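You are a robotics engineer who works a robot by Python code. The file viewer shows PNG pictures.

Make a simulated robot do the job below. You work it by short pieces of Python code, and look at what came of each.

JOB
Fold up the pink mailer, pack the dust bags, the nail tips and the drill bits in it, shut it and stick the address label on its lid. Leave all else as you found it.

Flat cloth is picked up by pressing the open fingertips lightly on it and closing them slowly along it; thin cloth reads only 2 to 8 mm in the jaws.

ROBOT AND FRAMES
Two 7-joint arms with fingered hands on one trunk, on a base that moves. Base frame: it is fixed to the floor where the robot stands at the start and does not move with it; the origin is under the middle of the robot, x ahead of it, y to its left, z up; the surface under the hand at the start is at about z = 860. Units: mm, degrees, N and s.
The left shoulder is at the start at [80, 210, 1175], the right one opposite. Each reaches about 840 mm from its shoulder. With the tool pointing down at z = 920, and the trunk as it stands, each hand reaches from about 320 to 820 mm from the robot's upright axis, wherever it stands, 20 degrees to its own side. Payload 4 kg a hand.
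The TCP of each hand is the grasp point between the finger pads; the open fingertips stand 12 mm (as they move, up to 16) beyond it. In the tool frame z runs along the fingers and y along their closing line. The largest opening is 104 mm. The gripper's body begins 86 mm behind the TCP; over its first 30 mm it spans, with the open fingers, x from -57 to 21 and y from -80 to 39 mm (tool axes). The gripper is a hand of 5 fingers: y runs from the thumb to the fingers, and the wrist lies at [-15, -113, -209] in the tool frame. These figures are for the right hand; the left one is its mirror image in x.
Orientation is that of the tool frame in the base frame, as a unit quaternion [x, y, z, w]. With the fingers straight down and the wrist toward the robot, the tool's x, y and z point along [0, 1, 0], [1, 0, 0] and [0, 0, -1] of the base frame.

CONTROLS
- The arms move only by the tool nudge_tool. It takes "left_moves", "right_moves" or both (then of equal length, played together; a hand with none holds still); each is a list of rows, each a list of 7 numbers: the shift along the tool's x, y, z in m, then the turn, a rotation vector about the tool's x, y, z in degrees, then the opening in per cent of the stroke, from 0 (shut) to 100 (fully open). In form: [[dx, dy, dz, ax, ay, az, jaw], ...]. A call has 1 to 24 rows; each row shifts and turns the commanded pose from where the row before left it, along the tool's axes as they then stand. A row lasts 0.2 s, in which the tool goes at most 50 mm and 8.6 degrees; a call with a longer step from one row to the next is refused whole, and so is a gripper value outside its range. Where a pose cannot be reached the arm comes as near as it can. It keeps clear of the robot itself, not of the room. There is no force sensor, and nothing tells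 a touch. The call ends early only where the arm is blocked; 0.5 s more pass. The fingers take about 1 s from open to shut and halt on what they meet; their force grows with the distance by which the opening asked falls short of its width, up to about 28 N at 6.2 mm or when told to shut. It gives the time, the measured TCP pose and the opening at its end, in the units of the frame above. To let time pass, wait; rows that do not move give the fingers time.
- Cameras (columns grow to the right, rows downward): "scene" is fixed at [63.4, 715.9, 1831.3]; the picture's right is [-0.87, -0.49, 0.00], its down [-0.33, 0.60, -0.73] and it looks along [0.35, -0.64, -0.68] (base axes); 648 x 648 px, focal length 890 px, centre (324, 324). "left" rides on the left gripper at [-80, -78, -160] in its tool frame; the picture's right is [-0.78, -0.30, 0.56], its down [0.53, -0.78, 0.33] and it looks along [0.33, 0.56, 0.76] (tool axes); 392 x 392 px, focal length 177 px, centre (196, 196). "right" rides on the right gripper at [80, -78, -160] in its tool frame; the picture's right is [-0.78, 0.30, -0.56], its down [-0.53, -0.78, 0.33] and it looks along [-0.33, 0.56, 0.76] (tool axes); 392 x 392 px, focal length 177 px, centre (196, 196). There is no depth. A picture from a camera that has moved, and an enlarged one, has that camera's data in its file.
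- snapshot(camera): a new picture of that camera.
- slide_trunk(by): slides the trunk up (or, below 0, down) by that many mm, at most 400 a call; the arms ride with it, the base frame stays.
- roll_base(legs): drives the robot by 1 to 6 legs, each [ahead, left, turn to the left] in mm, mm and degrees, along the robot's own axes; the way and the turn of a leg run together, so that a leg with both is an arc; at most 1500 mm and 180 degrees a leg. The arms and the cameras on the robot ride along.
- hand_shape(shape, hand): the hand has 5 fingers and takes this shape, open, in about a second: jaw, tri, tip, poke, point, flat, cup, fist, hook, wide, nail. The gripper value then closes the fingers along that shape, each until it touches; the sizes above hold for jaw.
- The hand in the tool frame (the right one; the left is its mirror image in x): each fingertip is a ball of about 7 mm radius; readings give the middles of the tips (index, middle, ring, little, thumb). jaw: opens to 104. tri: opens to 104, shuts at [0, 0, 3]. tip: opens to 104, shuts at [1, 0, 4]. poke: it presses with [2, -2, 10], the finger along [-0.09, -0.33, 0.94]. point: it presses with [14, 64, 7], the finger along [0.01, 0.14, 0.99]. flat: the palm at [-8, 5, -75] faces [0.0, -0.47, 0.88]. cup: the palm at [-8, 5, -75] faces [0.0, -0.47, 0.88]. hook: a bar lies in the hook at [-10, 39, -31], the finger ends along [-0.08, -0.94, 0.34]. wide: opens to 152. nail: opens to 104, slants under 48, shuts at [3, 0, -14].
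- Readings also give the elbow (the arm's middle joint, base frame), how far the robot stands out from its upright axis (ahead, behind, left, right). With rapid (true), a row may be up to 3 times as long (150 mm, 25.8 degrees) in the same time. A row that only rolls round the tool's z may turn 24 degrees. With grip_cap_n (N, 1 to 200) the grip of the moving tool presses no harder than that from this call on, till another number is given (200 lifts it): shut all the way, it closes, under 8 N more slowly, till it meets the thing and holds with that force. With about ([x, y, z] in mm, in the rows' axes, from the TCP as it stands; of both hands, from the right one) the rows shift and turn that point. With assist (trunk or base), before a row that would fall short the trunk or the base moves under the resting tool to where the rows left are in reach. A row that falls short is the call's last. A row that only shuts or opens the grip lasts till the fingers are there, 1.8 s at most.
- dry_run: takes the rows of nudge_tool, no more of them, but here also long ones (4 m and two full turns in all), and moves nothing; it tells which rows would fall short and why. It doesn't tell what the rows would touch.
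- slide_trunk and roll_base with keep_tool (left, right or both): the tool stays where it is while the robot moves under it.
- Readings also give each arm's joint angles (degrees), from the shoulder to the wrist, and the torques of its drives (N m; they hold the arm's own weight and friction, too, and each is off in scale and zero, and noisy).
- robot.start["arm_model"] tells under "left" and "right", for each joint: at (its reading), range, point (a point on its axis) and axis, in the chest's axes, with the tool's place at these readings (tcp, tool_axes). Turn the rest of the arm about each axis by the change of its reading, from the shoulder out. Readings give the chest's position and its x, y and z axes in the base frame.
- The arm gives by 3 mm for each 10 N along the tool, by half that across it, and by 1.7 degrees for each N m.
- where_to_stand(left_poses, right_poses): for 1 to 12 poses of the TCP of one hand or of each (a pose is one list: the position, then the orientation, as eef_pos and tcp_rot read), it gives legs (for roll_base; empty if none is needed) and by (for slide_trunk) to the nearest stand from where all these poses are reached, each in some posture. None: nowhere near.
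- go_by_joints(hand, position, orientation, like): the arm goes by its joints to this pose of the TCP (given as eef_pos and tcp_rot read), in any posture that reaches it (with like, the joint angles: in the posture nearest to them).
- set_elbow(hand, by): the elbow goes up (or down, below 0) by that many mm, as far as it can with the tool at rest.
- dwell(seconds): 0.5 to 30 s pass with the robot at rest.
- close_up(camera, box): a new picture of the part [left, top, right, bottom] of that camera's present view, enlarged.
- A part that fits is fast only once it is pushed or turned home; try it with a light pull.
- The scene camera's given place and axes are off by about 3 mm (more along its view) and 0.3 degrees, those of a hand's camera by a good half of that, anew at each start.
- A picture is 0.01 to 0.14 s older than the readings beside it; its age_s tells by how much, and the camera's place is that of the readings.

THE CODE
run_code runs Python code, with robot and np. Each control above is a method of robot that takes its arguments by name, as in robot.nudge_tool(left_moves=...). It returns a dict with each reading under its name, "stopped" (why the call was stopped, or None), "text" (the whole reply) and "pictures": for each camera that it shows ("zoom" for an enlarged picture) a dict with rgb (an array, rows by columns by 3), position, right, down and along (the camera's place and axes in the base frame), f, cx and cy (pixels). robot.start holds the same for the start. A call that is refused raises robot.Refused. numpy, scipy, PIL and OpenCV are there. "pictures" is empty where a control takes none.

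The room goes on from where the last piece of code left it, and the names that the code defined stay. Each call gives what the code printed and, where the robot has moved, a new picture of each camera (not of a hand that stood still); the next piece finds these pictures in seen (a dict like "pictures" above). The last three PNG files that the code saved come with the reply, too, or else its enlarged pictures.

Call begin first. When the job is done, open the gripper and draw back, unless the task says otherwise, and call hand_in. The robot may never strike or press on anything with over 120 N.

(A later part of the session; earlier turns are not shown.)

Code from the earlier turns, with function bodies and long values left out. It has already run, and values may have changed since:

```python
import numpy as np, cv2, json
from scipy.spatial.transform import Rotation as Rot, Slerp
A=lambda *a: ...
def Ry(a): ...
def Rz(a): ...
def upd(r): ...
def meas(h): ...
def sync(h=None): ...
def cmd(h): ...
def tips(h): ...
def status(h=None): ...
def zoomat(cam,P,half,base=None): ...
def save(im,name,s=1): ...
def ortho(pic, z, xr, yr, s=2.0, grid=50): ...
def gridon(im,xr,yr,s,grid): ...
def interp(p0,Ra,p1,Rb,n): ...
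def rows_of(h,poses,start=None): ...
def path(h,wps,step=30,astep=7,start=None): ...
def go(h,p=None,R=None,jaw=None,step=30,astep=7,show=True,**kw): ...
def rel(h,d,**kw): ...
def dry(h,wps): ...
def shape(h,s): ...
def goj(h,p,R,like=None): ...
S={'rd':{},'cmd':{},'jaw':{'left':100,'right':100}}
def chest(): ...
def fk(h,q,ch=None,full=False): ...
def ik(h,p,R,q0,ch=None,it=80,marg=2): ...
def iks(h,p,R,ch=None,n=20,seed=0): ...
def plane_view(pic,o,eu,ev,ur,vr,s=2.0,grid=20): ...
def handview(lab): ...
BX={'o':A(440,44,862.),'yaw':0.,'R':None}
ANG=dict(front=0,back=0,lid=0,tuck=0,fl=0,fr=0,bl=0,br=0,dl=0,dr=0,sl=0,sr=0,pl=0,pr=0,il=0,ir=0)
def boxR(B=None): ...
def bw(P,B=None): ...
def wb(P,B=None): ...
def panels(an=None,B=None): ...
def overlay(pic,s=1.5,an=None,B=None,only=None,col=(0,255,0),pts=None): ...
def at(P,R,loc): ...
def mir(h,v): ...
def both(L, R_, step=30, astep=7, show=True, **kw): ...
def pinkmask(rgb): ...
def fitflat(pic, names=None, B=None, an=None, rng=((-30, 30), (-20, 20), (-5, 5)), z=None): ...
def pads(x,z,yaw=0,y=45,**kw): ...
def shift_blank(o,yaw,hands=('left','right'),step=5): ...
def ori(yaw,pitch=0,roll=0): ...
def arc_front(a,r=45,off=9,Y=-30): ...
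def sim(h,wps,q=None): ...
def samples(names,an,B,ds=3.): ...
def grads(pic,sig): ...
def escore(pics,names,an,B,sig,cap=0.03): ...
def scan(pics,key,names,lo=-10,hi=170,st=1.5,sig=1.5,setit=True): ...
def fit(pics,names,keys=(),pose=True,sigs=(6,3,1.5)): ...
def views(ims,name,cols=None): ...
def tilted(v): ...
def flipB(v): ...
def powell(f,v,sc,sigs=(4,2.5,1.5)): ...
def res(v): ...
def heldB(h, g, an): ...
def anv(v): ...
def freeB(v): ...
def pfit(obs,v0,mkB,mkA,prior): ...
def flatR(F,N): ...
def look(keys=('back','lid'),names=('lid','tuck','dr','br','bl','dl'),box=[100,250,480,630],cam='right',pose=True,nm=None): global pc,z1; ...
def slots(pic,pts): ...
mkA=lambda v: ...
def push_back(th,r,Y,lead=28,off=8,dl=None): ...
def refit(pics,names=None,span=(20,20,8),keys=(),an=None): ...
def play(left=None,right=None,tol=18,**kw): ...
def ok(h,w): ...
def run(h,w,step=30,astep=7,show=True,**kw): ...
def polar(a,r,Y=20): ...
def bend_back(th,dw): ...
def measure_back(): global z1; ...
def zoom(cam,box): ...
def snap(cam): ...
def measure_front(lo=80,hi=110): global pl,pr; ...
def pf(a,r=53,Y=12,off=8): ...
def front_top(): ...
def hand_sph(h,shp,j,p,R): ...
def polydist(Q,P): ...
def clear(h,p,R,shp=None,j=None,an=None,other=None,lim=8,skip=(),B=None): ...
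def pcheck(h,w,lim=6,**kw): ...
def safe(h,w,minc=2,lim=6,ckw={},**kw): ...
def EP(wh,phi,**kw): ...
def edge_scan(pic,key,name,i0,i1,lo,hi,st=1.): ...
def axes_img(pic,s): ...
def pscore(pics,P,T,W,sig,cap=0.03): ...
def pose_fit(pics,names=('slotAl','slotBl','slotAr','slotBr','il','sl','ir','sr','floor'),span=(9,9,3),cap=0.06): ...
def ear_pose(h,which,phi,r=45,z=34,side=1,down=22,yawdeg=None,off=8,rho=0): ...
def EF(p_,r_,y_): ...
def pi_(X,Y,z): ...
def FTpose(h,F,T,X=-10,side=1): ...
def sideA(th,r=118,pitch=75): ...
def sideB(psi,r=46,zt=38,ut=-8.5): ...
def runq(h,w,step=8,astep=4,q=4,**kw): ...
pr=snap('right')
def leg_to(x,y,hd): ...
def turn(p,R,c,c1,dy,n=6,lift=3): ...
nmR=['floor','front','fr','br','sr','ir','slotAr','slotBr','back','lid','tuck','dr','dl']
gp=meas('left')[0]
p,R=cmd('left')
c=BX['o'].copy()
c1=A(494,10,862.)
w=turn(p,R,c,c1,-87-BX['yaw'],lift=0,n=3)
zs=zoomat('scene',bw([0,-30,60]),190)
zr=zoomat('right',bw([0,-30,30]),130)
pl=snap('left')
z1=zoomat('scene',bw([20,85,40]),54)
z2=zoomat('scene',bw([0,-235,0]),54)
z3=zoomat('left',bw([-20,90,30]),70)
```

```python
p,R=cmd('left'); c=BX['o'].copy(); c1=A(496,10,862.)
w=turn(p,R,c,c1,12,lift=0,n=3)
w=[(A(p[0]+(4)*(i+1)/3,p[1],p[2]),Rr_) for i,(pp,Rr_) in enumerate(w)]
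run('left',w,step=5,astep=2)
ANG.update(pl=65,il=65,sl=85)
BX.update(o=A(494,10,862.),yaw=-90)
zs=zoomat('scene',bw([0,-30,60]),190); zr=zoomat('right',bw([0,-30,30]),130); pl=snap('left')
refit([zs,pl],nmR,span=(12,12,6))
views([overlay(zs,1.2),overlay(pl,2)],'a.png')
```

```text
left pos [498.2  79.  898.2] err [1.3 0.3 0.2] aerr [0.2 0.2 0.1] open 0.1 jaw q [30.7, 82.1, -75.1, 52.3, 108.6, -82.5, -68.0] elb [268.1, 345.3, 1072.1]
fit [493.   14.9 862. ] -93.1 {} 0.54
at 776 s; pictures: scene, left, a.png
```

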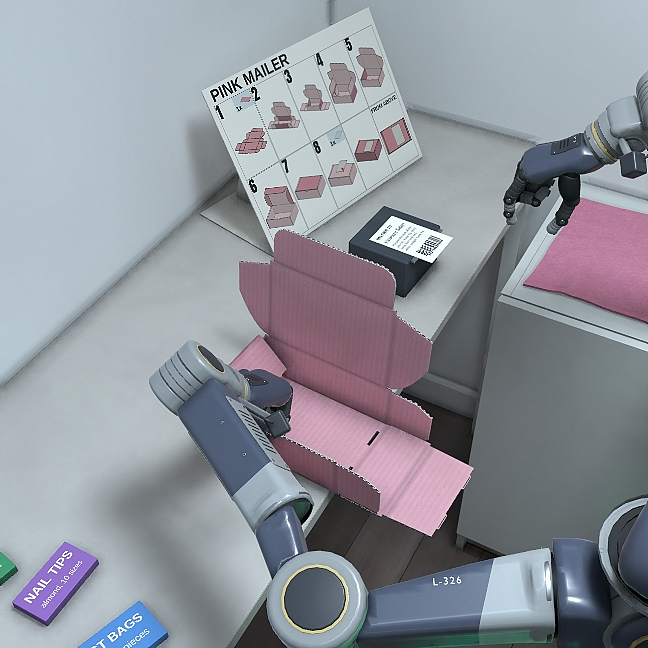

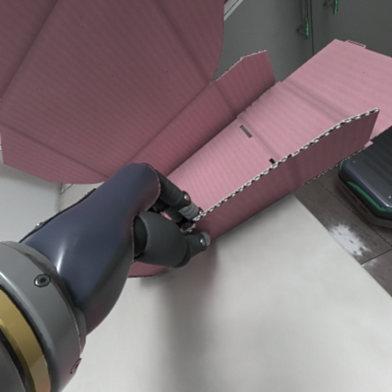

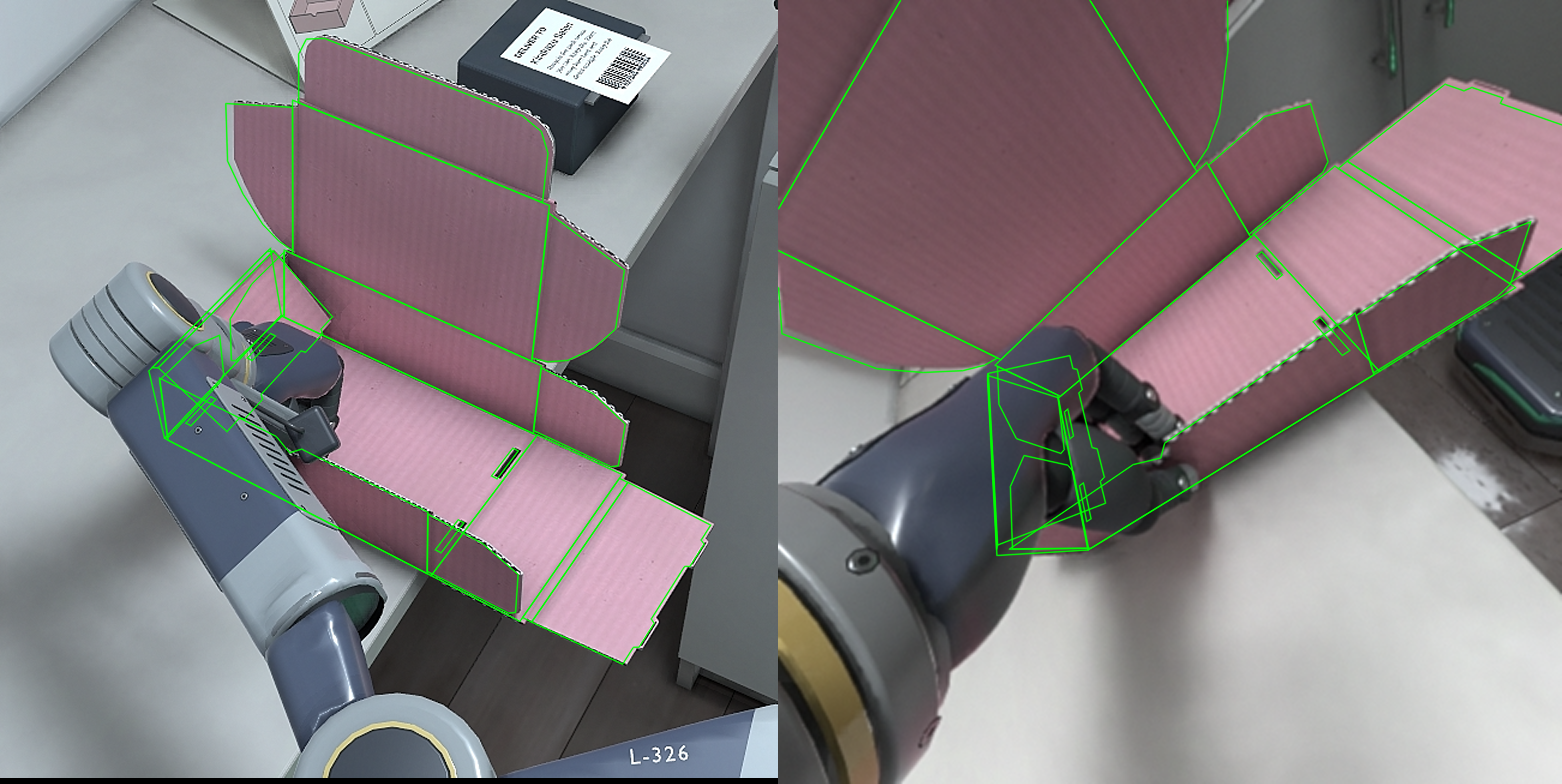

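```python
p,R=cmd('left')
run('left',[(p+A(-1,0,0),Rz(7)@R)],step=5,astep=2)
go('left',jaw=28,show=False); upd(robot.dwell(seconds=.5))
p,R=cmd('left'); run('left',[(p+A(0,0,85),R,28.)],step=20)
shape('left','tip')
zs=zoomat('scene',bw([0,-30,60]),190); zr=zoomat('right',bw([0,-30,30]),130); pl=snap('left')
refit([zs,pl],nmR,span=(8,8,5))
fit([zs,pl],nmR,keys=('front','back'),sigs=(2,1.3))
views([overlay(zs,1.2),overlay(pl,2)],'a.png')
```

```text
left pos [496.9  78.1 898.5] err [ 1.  -0.6  0.5] aerr [-0.   0.2 -0. ] open 0.1 jaw q [33.5, 81.3, -75.4, 57.8, 106.3, -77.8, -59.7] elb [260.4, 357.9, 1067.8]
left pos [495.8  78.9 980.7] err [-0.1  0.2 -2.3] aerr [-0.   0.2 -0. ] open 28.8 jaw q [32.6, 89.7, -71.6, 56.2, 110.2, -84.3, -55.6] elb [263.0, 355.3, 1109.7]
fit [499.7  10.1 862. ] -84.4 {} 0.58
fit [499.6  10.6 862. ] -84.5 {'front': 90.8, 'back': 85.4} 0.58
at 782 s; pictures: scene, left, a.png
```

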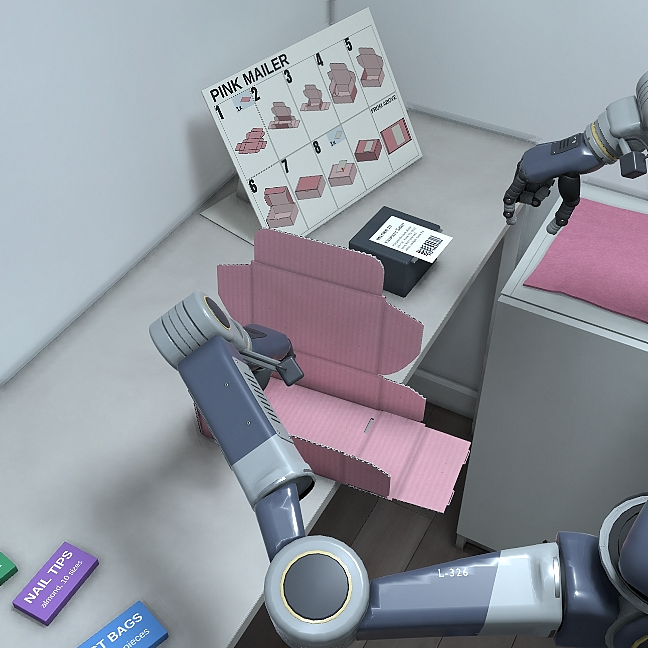

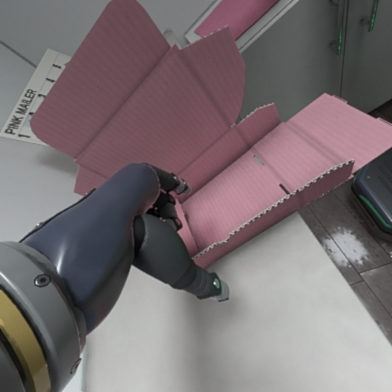

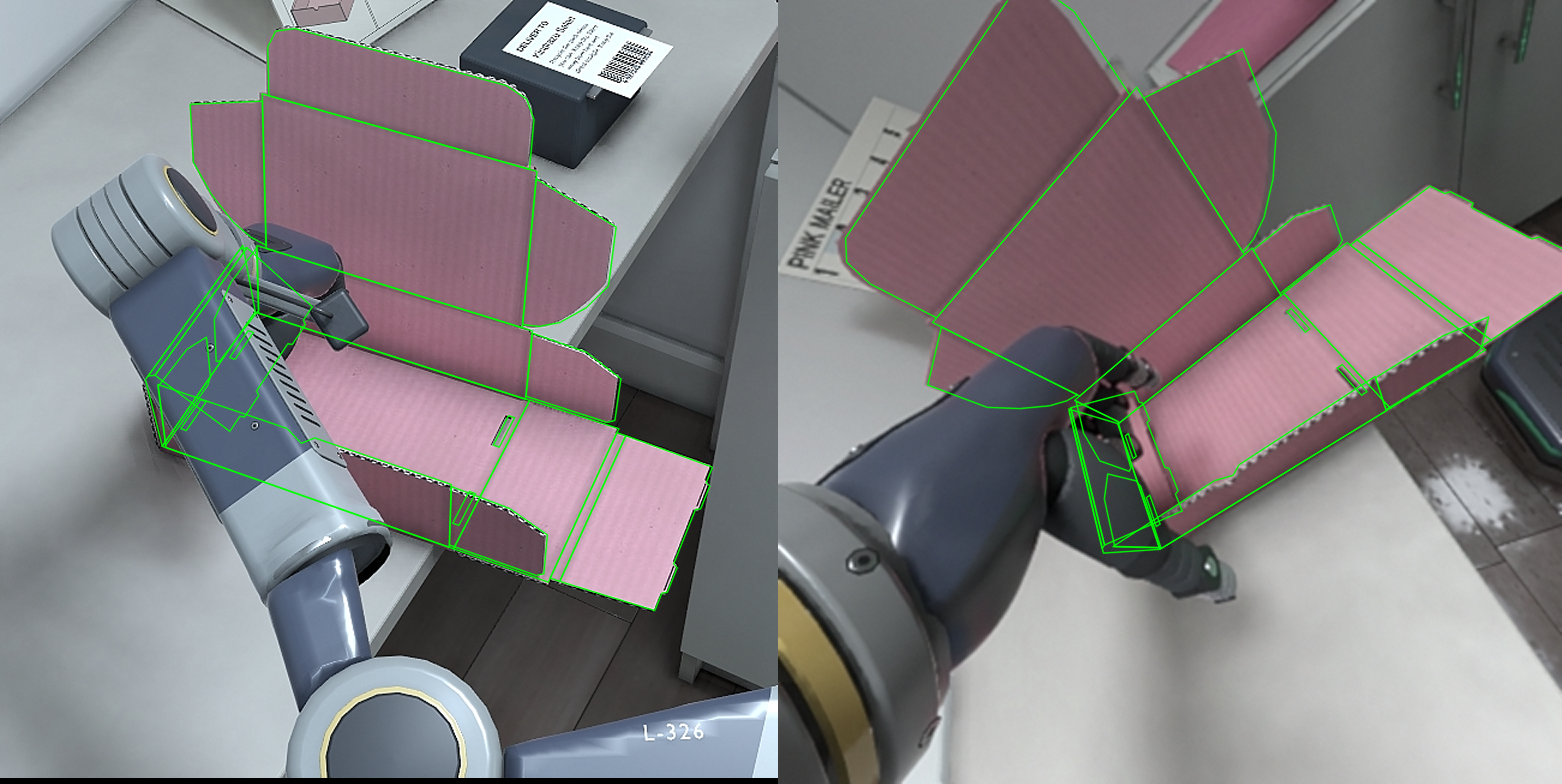

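```python
Rl=ori(BX['yaw']+5,0); phl=bw([0,14,12])
print(clear('left',phl,Rl,j=72,lim=10))
w=[(phl+A(0,0,95),Rl,60.),(phl+A(0,0,25),Rl,68.),(phl+A(0,0,5),Rl,72.)]
pcheck('left',w)
def EB(phi,**kw): return ear_pose('right','b',phi,**{**dict(z=24,down=22,side=-1,rho=82),**kw})
def EFr(phi,**kw): return ear_pose('right','f',phi,**{**dict(z=24,down=22,side=-1,rho=82),**kw})
oth=('tip',72,phl,Rl)
for rho,z in((0,41),(45,30),(82,24)):
    print('back rho',rho)
    for phi in (0,30,60,90,110,123):
        p,R=EB(phi,rho=rho,z=z); print(' ',phi,p.round(0),clear('right',p,R,'flat',100,{**ANG,'br':phi},other=oth,lim=7))
print('front')
for phi in (0,30,60,90,110,123):
    p,R=EFr(phi); print(' ',phi,p.round(0),clear('right',p,R,'flat',100,{**ANG,'br':90,'fr':phi},other=oth,lim=7))
```

```text
floor:idxtip+0 il:lit1+7 table:idxtip+2
pcheck left floor:idxtip+5@8
back rho 0
  0 [263. -41. 937.] br:midtip-4
  30 [266. -10. 937.] br:midtip-3 ir:littip+5
  60 [281.  16. 937.] br:midtip-2 pr:littip+5 ir:littip+5
  90 [311.  41. 937.] br:midtip-0 sr:littip+5
  110 [333.  50. 937.] br:midtip+1 sr:littip+5
  123 [348.  52. 937.] br:midtip+1 sr:littip+5
back rho 45
  0 [253. -68. 867.] br:midtip-3
  30 [254. -37. 867.] br:idxtip-5
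  60 [267. -10. 867.] br:midtip-1 sr:littip-1 pr:littip+3 ir:littip+6
  90 [293.  17. 867.] br:midtip-0 sr:littip-1
  110 [313.  28. 867.] br:midtip+0 sr:littip-1
  123 [327.  32. 867.] br:midtip+1 sr:littip-1
back rho 82
  0 [ 269. -113.  833.] br:midtip-2
  30 [266. -83. 833.] br:midtip-2
  60 [276. -56. 833.] br:midtip-1
  90 [295. -30. 833.] br:midtip-0
  110 [311. -19. 833.] br:midtip+0
  123 [321. -15. 833.] br:ringtip-3
front
  0 [267. 130. 833.] fr:ringtip-4
  30 [267. 101. 833.] fr:ringtip-3
  60 [279.  77. 833.] fr:midtip-0
  90 [296.  57. 833.] fr:midtip-0
  110 [309.  49. 833.] fr:midtip-0 br:ringtip+4
  123 [317.  47. 833.] fr:idxtip-5 br:ringtip+6
at 782 s; pictures: none, as the robot has not moved
```

```python
safe('left',[(phl+A(0,0,100),Rl,60.)])
r=upd(robot.roll_base(legs=[leg_to(-205,30,-24)],keep_tool='both')); print(r['stopped'],S['rd']['robot x, y, heading']); sync(); status()
print(dry('left',[(phl+A(0,0,-10),Rl)]))
for nm,(p,R) in dict(b0=EB(0),b123=EB(123),f0=EFr(0),f123=EFr(123)).items():
    s=iks('right',p,R,n=14)
    print(nm,at(p,R,A(15,113,209)).round(0),[(round(m),q.round(0).tolist(),e.round(0).tolist()) for m,q,e in s[:2]])
```

```text
left pos [513.8   9.9 973.4] err [ 0.3 -2.  -0.6] aerr [0.4 0.3 0.3] open 65.7 tip q [24.3, 89.9, -74.3, 54.1, 105.2, -75.3, -43.0] elb [282.9, 316.2, 1116.6]
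None [-202.2, 43.9, -24.8]
left pos [513.5   3.7 972.5] err [0. 0. 0.] aerr [0. 0. 0.] open 63.4 tip q [33.7, 90.9, -72.0, 36.6, 105.4, -79.0, -53.7] elb [252.7, 269.2, 1118.7]
right pos [ 288.6 -312.8 1080.5] err [0. 0. 0.] aerr [0. 0. 0.] open 40.0 tip q [31.7, 88.2, -52.1, 76.4, 76.2, -83.9, 1.6] elb [-66.4, -436.2, 1100.7]
every row is in reach
left fingertips at the last pose, as now bent (base frame): [[518.0, -26.0, 860.0], [520.0, 17.0, 911.0], [535.0, 23.0, 920.0], [545.0, 26.0, 926.0], [504.0, 50.0, 861.0]]
b0 [ 131. -234.  985.] [(53, [36.0, 60.0, -92.0, 94.0, 62.0, -33.0, 6.0], [-109.0, -415.0, 971.0]), (42, [-22.0, 22.0, 9.0, 94.0, 37.0, -73.0, -35.0], [-125.0, -179.0, 836.0])]
b123 [145. -64. 985.] [(59, [5.0, 59.0, -87.0, 88.0, 10.0, -56.0, 71.0], [-6.0, -324.0, 965.0]), (58, [-37.0, 26.0, -8.0, 88.0, -8.0, -57.0, 21.0], [-104.0, -157.0, 844.0])]
f0 [ 89. 176. 985.] [(28, [-64.0, 43.0, -19.0, 64.0, -43.0, -87.0, 79.0], [-66.0, -64.0, 889.0]), (28, [-44.0, 87.0, -116.0, 64.0, 43.0, -87.0, 126.0], [72.0, -96.0, 1112.0])]
f123 [138.  11. 985.] [(55, [-44.0, 30.0, -12.0, 83.0, -20.0, -60.0, 38.0], [-89.0, -138.0, 853.0]), (51, [-21.0, 39.0, -50.0, 83.0, -10.0, -64.0, 55.0], [-42.0, -207.0, 879.0])]
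at 788 s; pictures: scene, right, left
```

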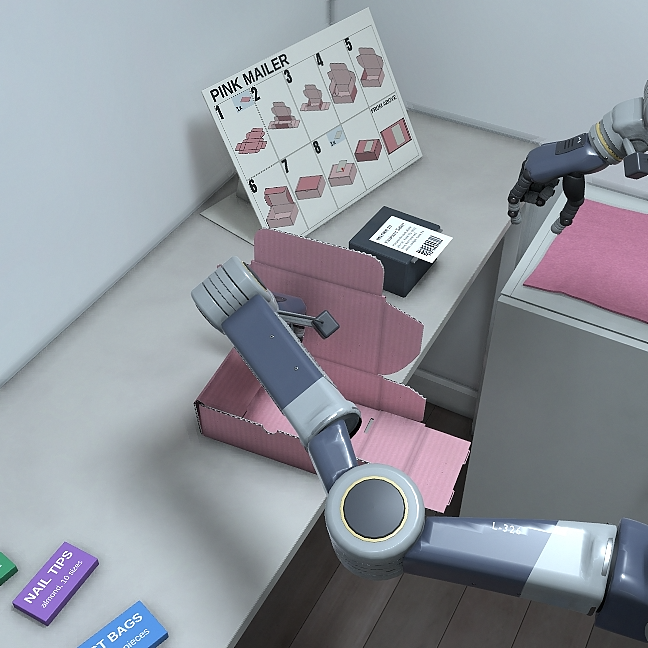

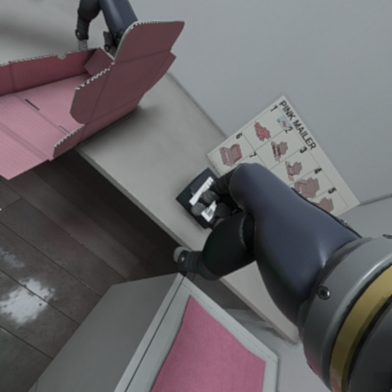

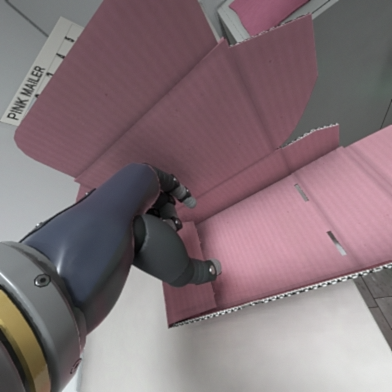

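```python
run('left',[(phl+A(0,0,60),Rl,64.),(phl+A(0,0,20),Rl,72.),(phl+A(0,0,4),Rl,72.)],step=15)
print(wb(tips('left')).round(0))
go('left',phl+A(0,0,-10),Rl,step=4)
shape('right','flat')
p0,R0b=EB(-20)
pa=p0+A(-50,-40,40)
w=[(A(230,-260,1000),Rot.from_matrix(R0b).as_matrix()),(pa,R0b)]
print(pa, dry('right',w)); sim('right',w); pcheck('right',w)
```

```text
left pos [510.1  11.  880.6] err [-3.4 -0.9  2.6] aerr [-0.1 -0.   0. ] open 76.8 tip q [36.3, 80.5, -73.9, 40.2, 102.1, -70.8, -57.1] elb [244.1, 280.5, 1068.3]
[[ 44.  15.  15.]
 [ -5.  20.  66.]
 [ -9.  35.  75.]
 [-10.  45.  80.]
 [-44.   7.  16.]]
left pos [511.4  10.1 873.7] err [-2.1 -1.8  9.7] aerr [-0.3 -0.1 -0.1] open 75.5 tip q [35.6, 79.8, -73.5, 38.9, 101.8, -70.3, -58.3] elb [244.6, 278.0, 1062.8]
[ 225.36 -167.18  872.52] every row is in reach
right fingertips at the last pose, as now bent (base frame): [[291.0, -124.0, 925.0], [311.0, -137.0, 923.0], [312.0, -160.0, 915.0], [301.0, -194.0, 914.0], [234.0, -118.0, 939.0]]
sim right [ 44.  39. -68. 103.  63. -60. -16.] worst 0.1 elbow [-172. -357.  889.] wrist [  88. -289. 1025.]
at 792 s; pictures: scene, right, left
```

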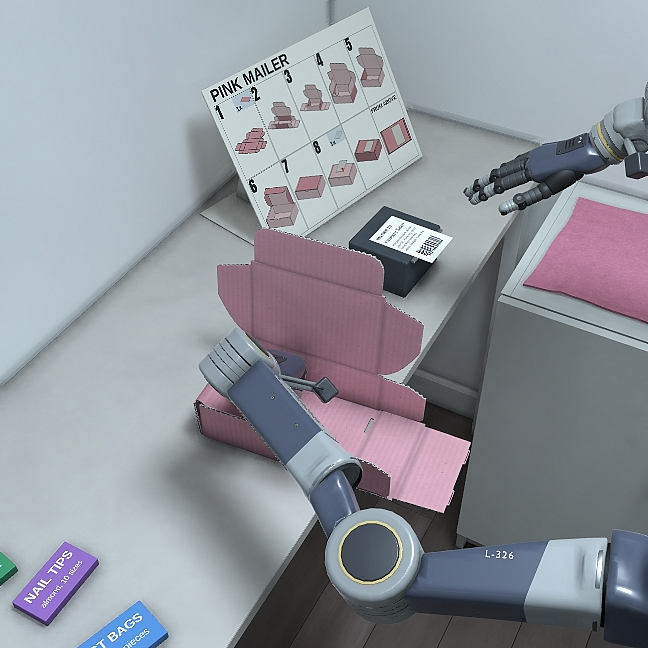

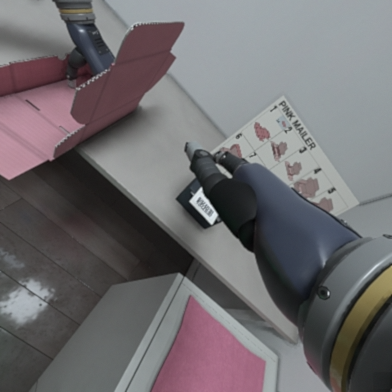

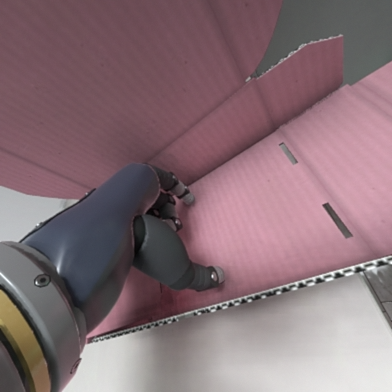

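```python
safe('right',w+[(p0,R0b)])
print(wb(tips('right')).round(0))
pl=snap('left'); pr=snap('right'); zs=zoomat('scene',bw([20,-130,30]),120)
views([overlay(pl,2),overlay(pr,2)],'a.png'); save(overlay(zs,1.2),'b.png')
for phi in range(-20,130,10):
    p,R=EB(phi); print(' ',phi,clear('right',p,R,'flat',100,{**ANG,'br':max(phi,0)},lim=10))
```

```text
pcheck right br:idxtip-3@17
Traceback (most recent call last):
  File "code121", line 1, in <module>
    safe('right',w+[(p0,R0b)])
    ~~~~^^^^^^^^^^^^^^^^^^^^^^
  File "code82", line 11, in safe
    if pcheck(h,w,lim=lim,**ckw)<minc: raise RuntimeError('clearance')
                                       ^^^^^^^^^^^^^^^^^^^^^^^^^^^^^^^
RuntimeError: clearance
at 792 s; pictures: none, as the robot has not moved
```

```python
p0,R0b=EB(0,off=34)
pa=p0+A(-50,-40,40)
w=[(A(230,-260,1000),R0b),(pa,R0b),(p0,R0b)]
safe('right',w)
print(wb(tips('right')).round(0))
pl=snap('left'); pr=snap('right'); zs=zoomat('scene',bw([20,-130,30]),120)
views([overlay(pl,2),overlay(pr,2)],'a.png'); save(overlay(zs,1.2),'b.png')
for phi in range(0,130,10):
    p,R=EB(phi); print(' ',phi,clear('right',p,R,'flat',100,{**ANG,'br':max(phi,0)},lim=10))
```

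```text
right pos [ 269.6 -138.1  829.9] err [-1.4  0.6 -2.6] aerr [-0.2 -0.1 -0.2] open 0.2 flat q [33.6, 39.0, -67.1, 92.7, 58.7, -51.7, -16.0] elb [-138.1, -345.0, 883.8]
[[  88. -172.   22.]
 [ 104. -152.   22.]
 [ 126. -151.   21.]
 [ 157. -164.   22.]
 [  81. -223.   37.]]
  0 br:midtip-2
  10 br:midtip-2
  20 br:idxtip-3
  30 br:midtip-2
  40 br:midtip-2
  50 br:midtip-1
  60 br:midtip-1
  70 br:midtip-1
  80 br:midtip-1
  90 br:midtip-0
  100 br:midtip+0
  110 br:midtip+0
  120 br:ringtip-2
at 796 s; pictures: scene, right, left, a.png, b.png
```

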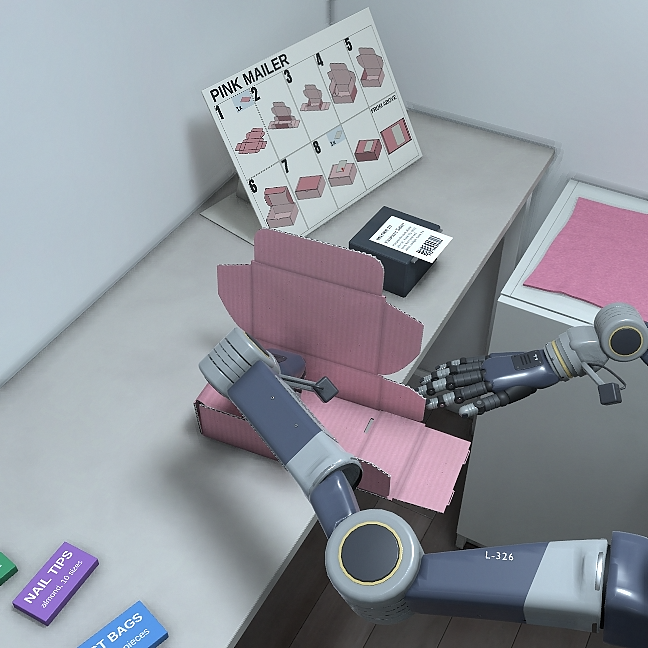

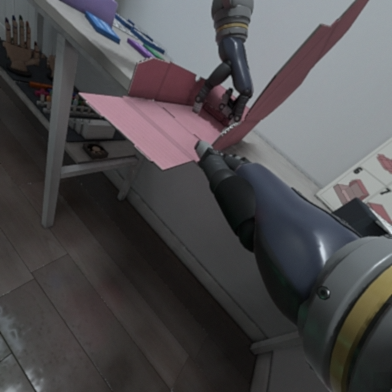

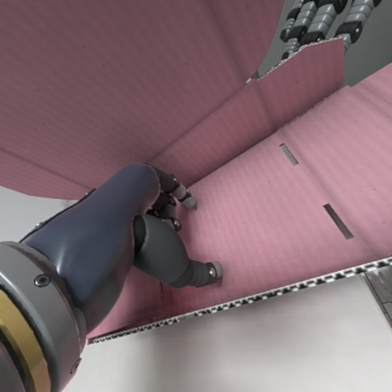

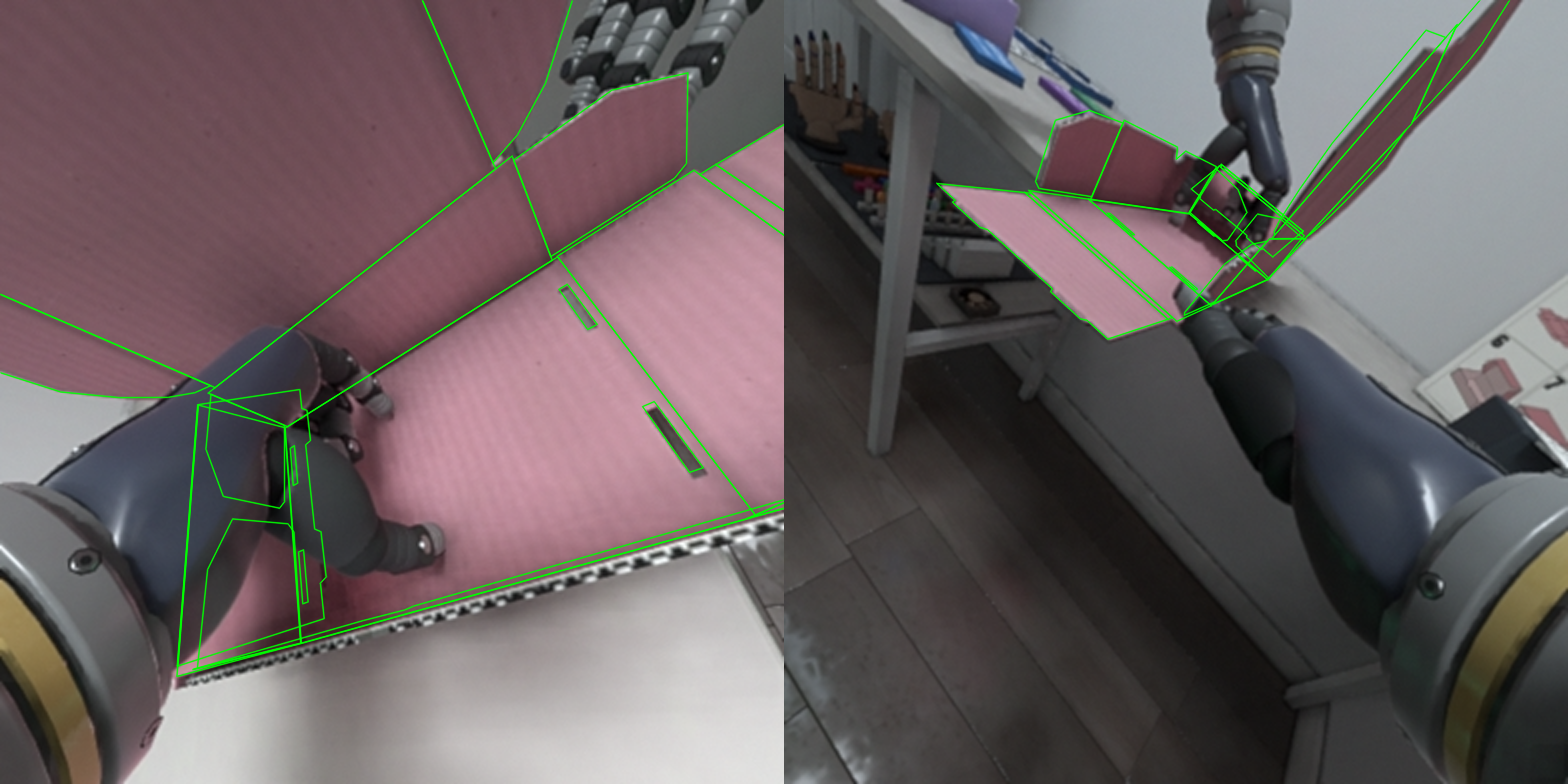

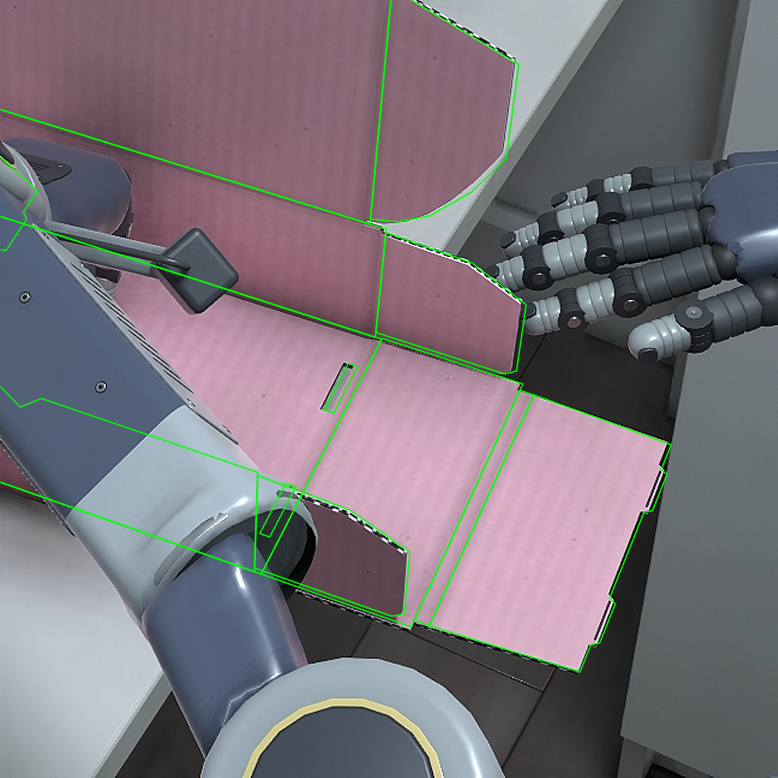

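```python
rr=lambda phi: float(np.interp(phi,[0,30,70],[30,32,45]))
oo=lambda phi: float(np.interp(phi,[0,30,50],[20,13,8]))
w=[EB(0,r=30,off=34)]+[EB(phi,r=rr(phi),off=oo(phi)) for phi in range(0,81,10)]
for phi in range(0,81,10):
    p,R=EB(phi,r=rr(phi),off=oo(phi)); print(' ',phi,clear('right',p,R,'flat',100,{**ANG,'br':phi},lim=8))
run('right',w,step=8,astep=4)
ANG['br']=80
pl=snap('left'); zs=zoomat('scene',bw([20,-110,30]),110)
views([overlay(pl,2),overlay(zs,1.2)],'a.png')
```

```text
0 br:idxtip-6
  10 br:idxtip-5
  20 br:idxtip-3
  30 br:idxtip-2
  40 br:idxtip+0
  50 br:midtip-1
  60 br:midtip-1
  70 br:midtip-1
  80 br:midtip-1
right pos [289.  -39.  833.3] err [ 1.1 -1.6  0.8] aerr [ 0.2 -0.3  0.1] open 0.2 flat q [11.0, 33.8, -62.6, 95.5, 18.5, -52.5, 23.3] elb [-98.1, -285.3, 866.8]
at 801 s; pictures: scene, right, a.png
```

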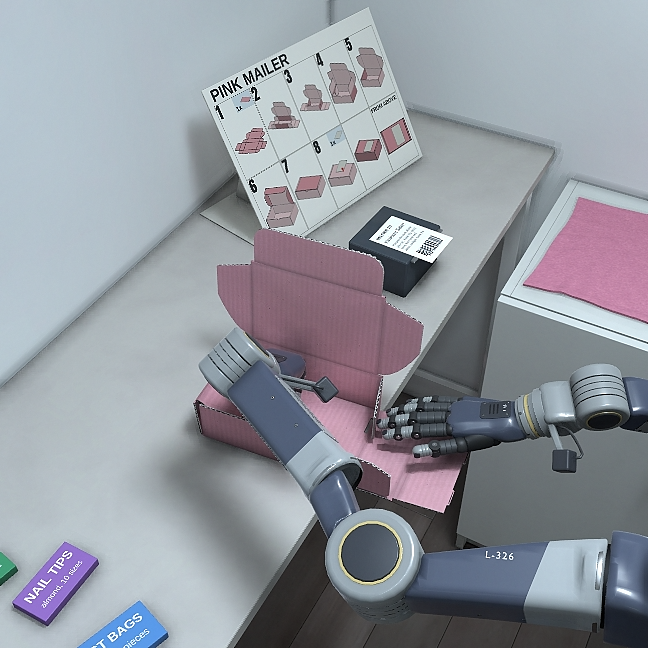

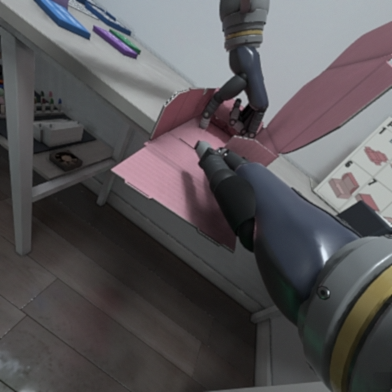

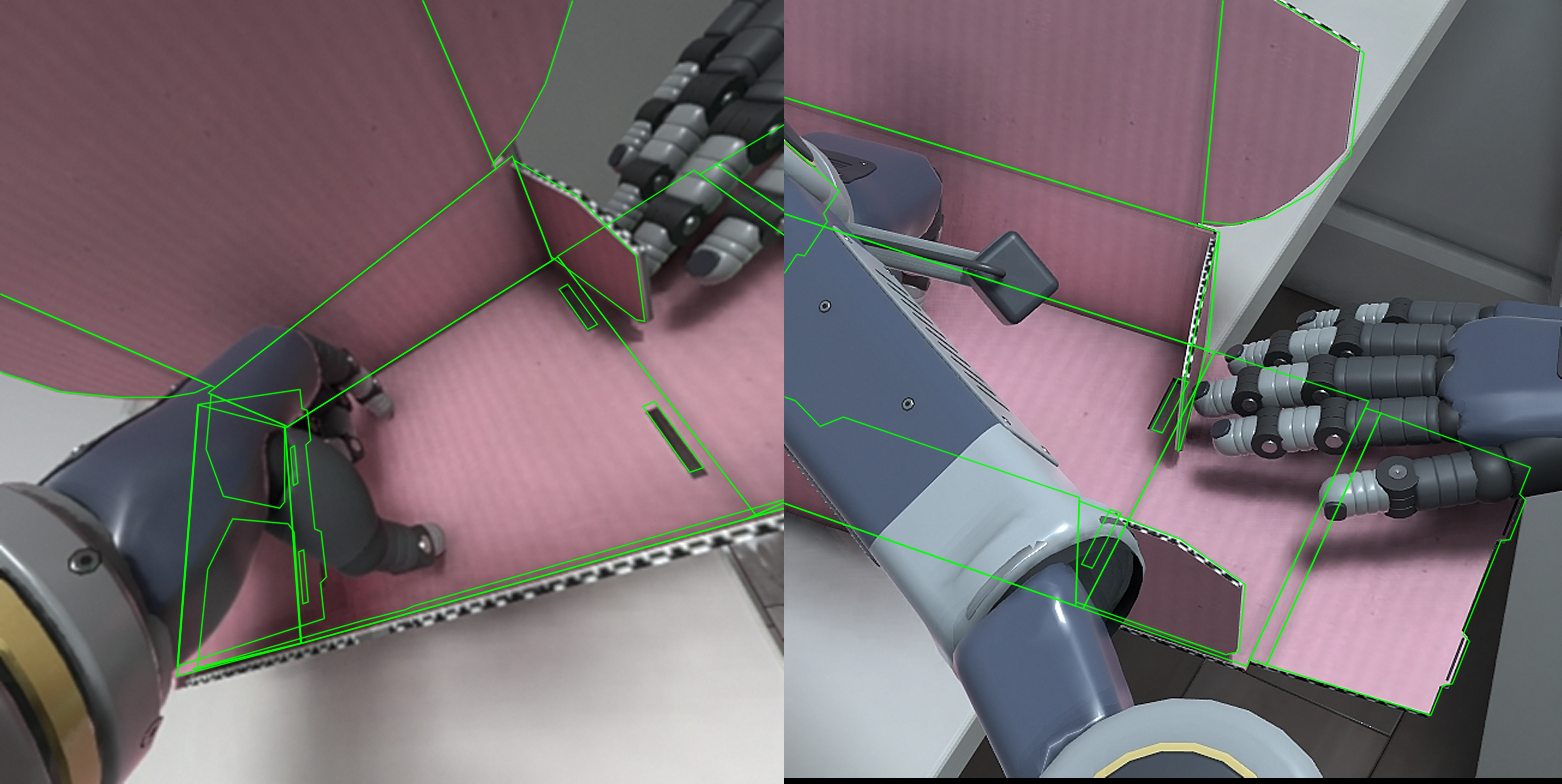

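```python
yy=lambda phi: float(np.interp(phi,[60,80,125],[20,15,8]))
w=[EB(phi,yawdeg=yy(phi)) for phi in (90,100,110,117,122)]
print(clear('right',*w[-1],'flat',100,{**ANG,'br':122},lim=8))
run('right',w,step=6,astep=4)
upd(robot.dwell(seconds=5))
pl0=snap('left'); print(edge_scan(pl0,'br','br',4,5,95,140)); im0=overlay(pl0,2)
w=[EB(phi,yawdeg=yy(phi)) for phi in (110,100,90,80,70)]
run('right',w,step=6,astep=4)
upd(robot.dwell(seconds=1))
pl=snap('left'); zs=zoomat('scene',bw([20,-110,30]),110)
scan([pl,zs],'br',['br'],60,120,1)
views([im0,overlay(pl,2)],'a.png'); save(overlay(zs,1.2),'b.png')
```

```text
back:littip+5 br:ringtip-5
right pos [319.3 -24.5 832.6] err [-0.8  0.7  0.1] aerr [-0.  -0.5  0.4] open 0.2 flat q [1.6, 37.1, -58.4, 88.9, 10.3, -52.9, 33.7] elb [-70.7, -270.1, 878.0]
(134.0, 3.9)
right pos [279.7 -47.5 832.8] err [-2.  -0.8  0.3] aerr [ 0.1 -0.3  0.2] open 0.2 flat q [15.8, 34.0, -64.8, 96.8, 24.7, -51.6, 17.3] elb [-108.6, -295.7, 868.4]
br [(101.0, 0.88), (76.0, 0.49), (60.0, 0.35)]
at 812 s; pictures: scene, right, a.png, b.png
```

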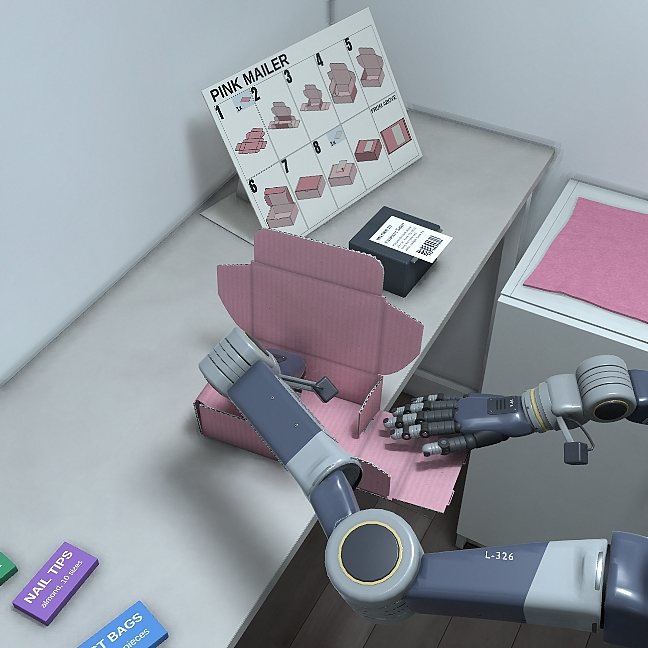

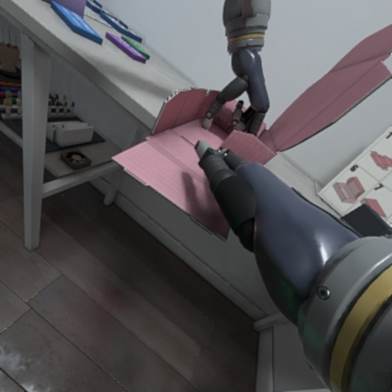

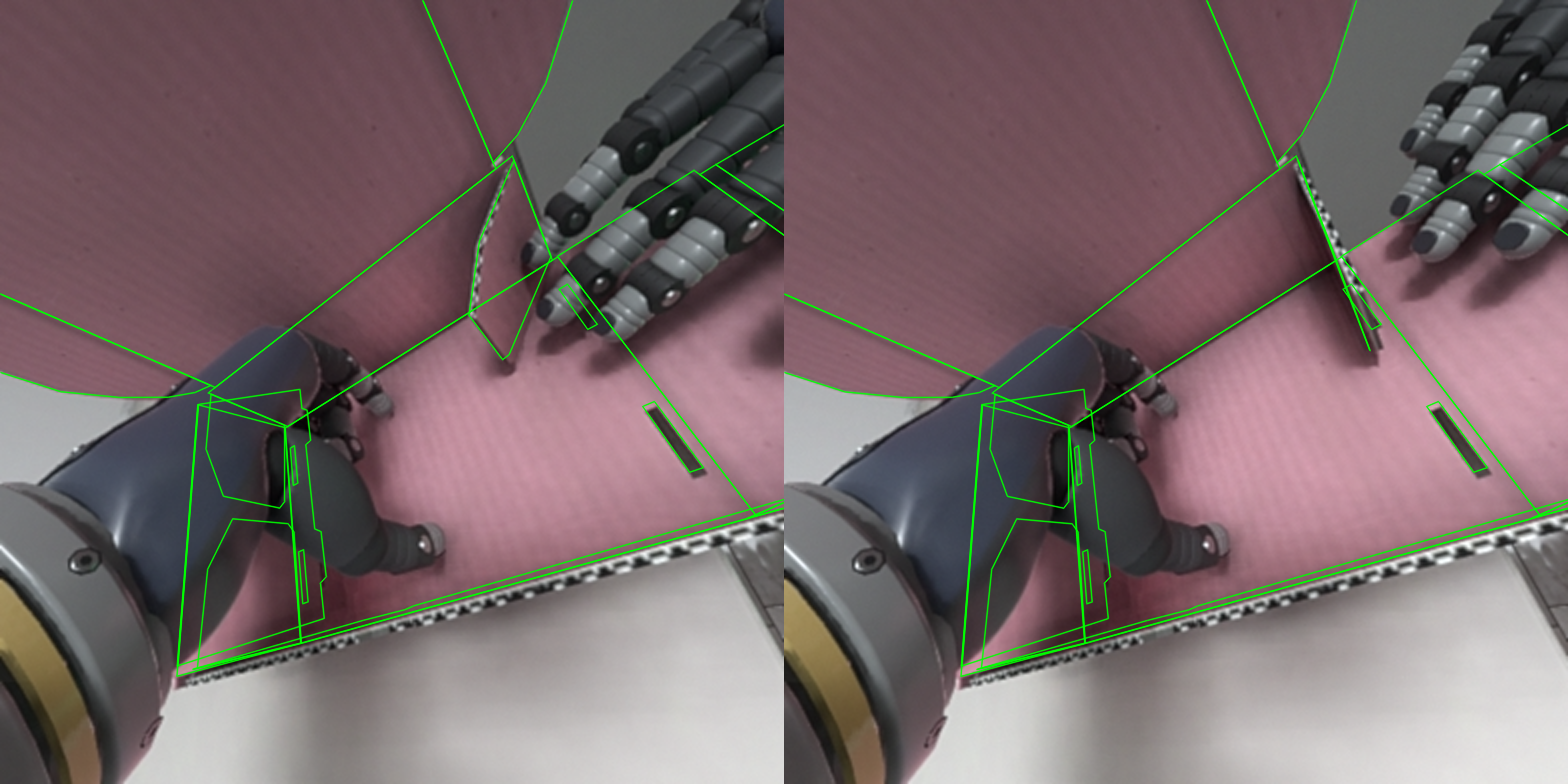

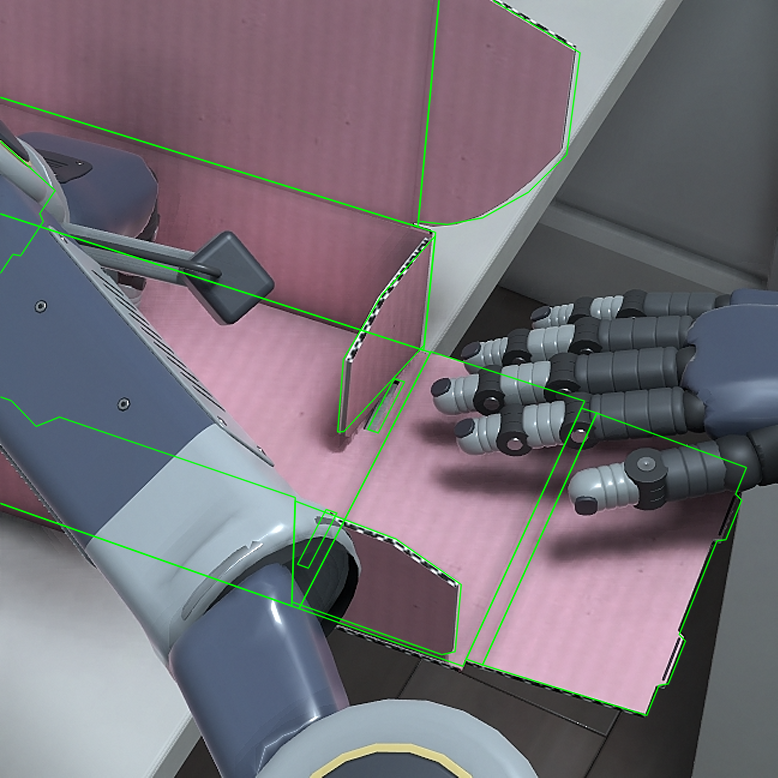

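```python
def pushed(h,p,R,name,shp='flat',j=100,lo=-20,hi=170,key=None,an=None):
    C,r,nm=hand_sph(h,shp,j,A(p),R); last=None
    for a in np.arange(hi,lo,-.5):
        d=polydist(C,panels({**(an or ANG),(key or name):a})[name])-r-.8
        if d.min()<0: return float(a),nm[d.argmin()]
    return None
print(pushed('right',*EB(122,yawdeg=yy(122)),'br'),pushed('right',*EB(80),'br'))
rf=lambda phi: float(np.interp(phi,[0,30,70],[32,36,47]))
yf=lambda phi: float(np.interp(phi,[0,60,120],[28,22,14]))
FE=lambda phi,**kw: EFr(phi,**{**dict(r=rf(phi),yawdeg=yf(phi)),**kw})
for phi in (-10,0,20,40,60,80,90,100,105,110,115):
    p,R=FE(phi); a=pushed('right',p,R,'fr',hi=150); print(phi,a,clear('right',p,R,'flat',100,{**ANG,'fr':a[0]},lim=8))
p,R=FE(0,off=40); print(clear('right',p,R,'flat',100,lim=15))
```

```text
(133.5, 'ringtip') (80.5, 'midtip')
-10 (9.0, 'ringtip') fr:ringtip-0
0 (14.5, 'ringtip') fr:ringtip-0
20 (26.5, 'ringtip') fr:ringtip-0
40 (40.0, 'midtip') fr:midtip-0
60 (60.0, 'midtip') fr:midtip-0
80 (80.0, 'midtip') fr:midtip-0
90 (90.0, 'midtip') fr:midtip-0
100 (101.5, 'idxtip') fr:idxtip-0
105 (112.5, 'idxtip') fr:idxtip-0
110 (123.5, 'idxtip') fr:idxtip-0
115 (133.5, 'idxtip') fr:idxtip-0
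at 812 s; pictures: none, as the robot has not moved
```

```python
for r_,y_ in [(47,14),(45,8),(43,4),(46,4),(42,0)]:
    for phi in (112,116,120):
        p,R=EFr(phi,r=r_,yawdeg=y_); a=pushed('right',p,R,'fr',hi=150); print(r_,y_,phi,a,clear('right',p,R,'flat',100,{**ANG,'fr':a[0]},lim=12))
pc,Rc=cmd('right')
pS,RS=FE(0,off=36)
w=[(pc+A(-60,0,25),Rc),(pc+A(-85,60,35),ori(0,0)@np.eye(3) if False else Rot.from_matrix(Rz(-25)@Rc).as_matrix()),(pS+A(-70,0,35),RS),(pS,RS)]
pcheck('right',w,lim=15); print(dry('right',w)); sim('right',w)
```

```text
47 14 112 (126.0, 'idxtip') front:idx2+10 fr:idxtip-0
47 14 116 (135.0, 'idxtip') front:idx2+8 fr:idxtip-0 br:ringtip+12
47 14 120 (143.5, 'idxtip') front:idx2+6 fr:idxtip-0 br:ringtip+10
45 8 112 (119.0, 'idxtip') front:idxtip+10 fr:idxtip-0
45 8 116 (129.0, 'idxtip') front:idxtip+9 fr:idxtip-0 br:ringtip+11
45 8 120 (138.5, 'idxtip') front:idx2+7 fr:idxtip-0 br:ringtip+10
43 4 112 (113.0, 'idxtip') front:idxtip+10 fr:idxtip-0
43 4 116 (124.0, 'idxtip') front:idxtip+9 fr:idxtip-0 br:ringtip+12
43 4 120 (135.0, 'idxtip') front:idxtip+7 fr:idxtip-0 br:ringtip+11
46 4 112 (113.0, 'idxtip') fr:idxtip-0 br:ringtip+10
46 4 116 (122.5, 'idxtip') front:idxtip+11 fr:idxtip-0 br:ringtip+9
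46 4 120 (132.5, 'idxtip') front:idxtip+10 fr:idxtip-0 br:ringtip+8
42 0 112 (112.5, 'midtip') front:idxtip+10 fr:midtip-0
42 0 116 (117.5, 'idxtip') front:idxtip+9 fr:idxtip-0 br:ringtip+11
42 0 120 (128.5, 'idxtip') front:idxtip+8 fr:idxtip-0 br:ringtip+10
pcheck right fr:ringtip+15@19
every row is in reach
right fingertips at the last pose, as now bent (base frame): [[351.0, 128.0, 891.0], [351.0, 103.0, 887.0], [333.0, 87.0, 886.0], [301.0, 78.0, 887.0], [322.0, 172.0, 902.0]]
sim right [-54.  55. -50.  54. -19. -91.  93.] worst 0.3 elbow [ -4. -74. 941.] wrist [ 99. 205. 985.]
at 812 s; pictures: scene
```

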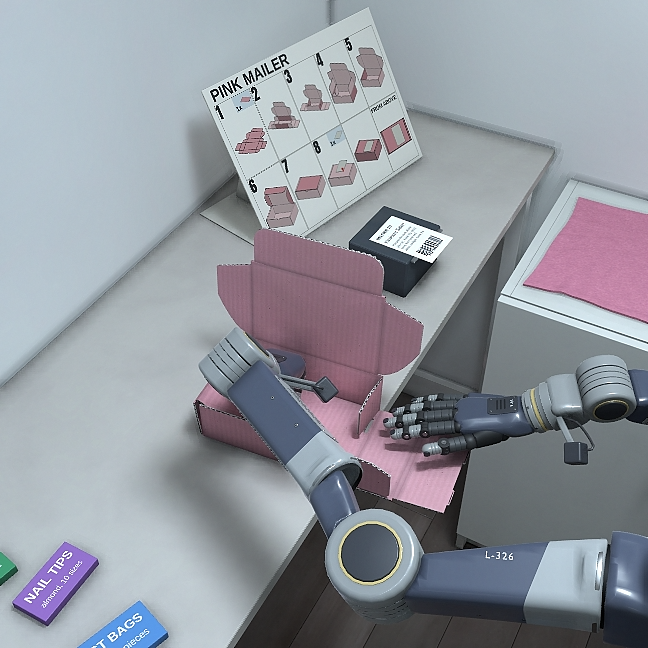

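```python
run('right',w,step=25,astep=6)
print(wb(tips('right')).round(0))
rf=lambda phi: float(np.interp(phi,[0,30,70],[32,36,46]))
yf=lambda phi: float(np.interp(phi,[0,60,90,116],[28,22,12,4]))
w=[FE(phi) for phi in range(-10,81,10)]
run('right',w,step=8,astep=4)
ANG['fr']=80
pl=snap('left'); zs=zoomat('scene',bw([-20,-110,30]),110); pr=snap('right')
views([overlay(pl,2),overlay(pr,2)],'a.png')
```

```text
right pos [275.5 159.5 832.8] err [-1.4  0.6  0.3] aerr [-0.  -0.   0.3] open 0.2 flat q [-54.4, 55.0, -49.1, 54.6, -19.6, -91.8, 92.9] elb [-4.7, -76.5, 939.2]
[[-131. -137.   28.]
 [-107. -138.   24.]
 [ -93. -159.   24.]
 [ -87. -190.   25.]
 [-179. -161.   40.]]
right pos [287.7  63.9 833.6] err [-2.5  0.9  1.1] aerr [-0.2 -0.3 -0. ] open 0.2 flat q [-28.1, 41.4, -55.2, 81.3, -19.4, -80.5, 74.4] elb [-30.7, -184.7, 887.3]
at 820 s; pictures: scene, right, a.png
```

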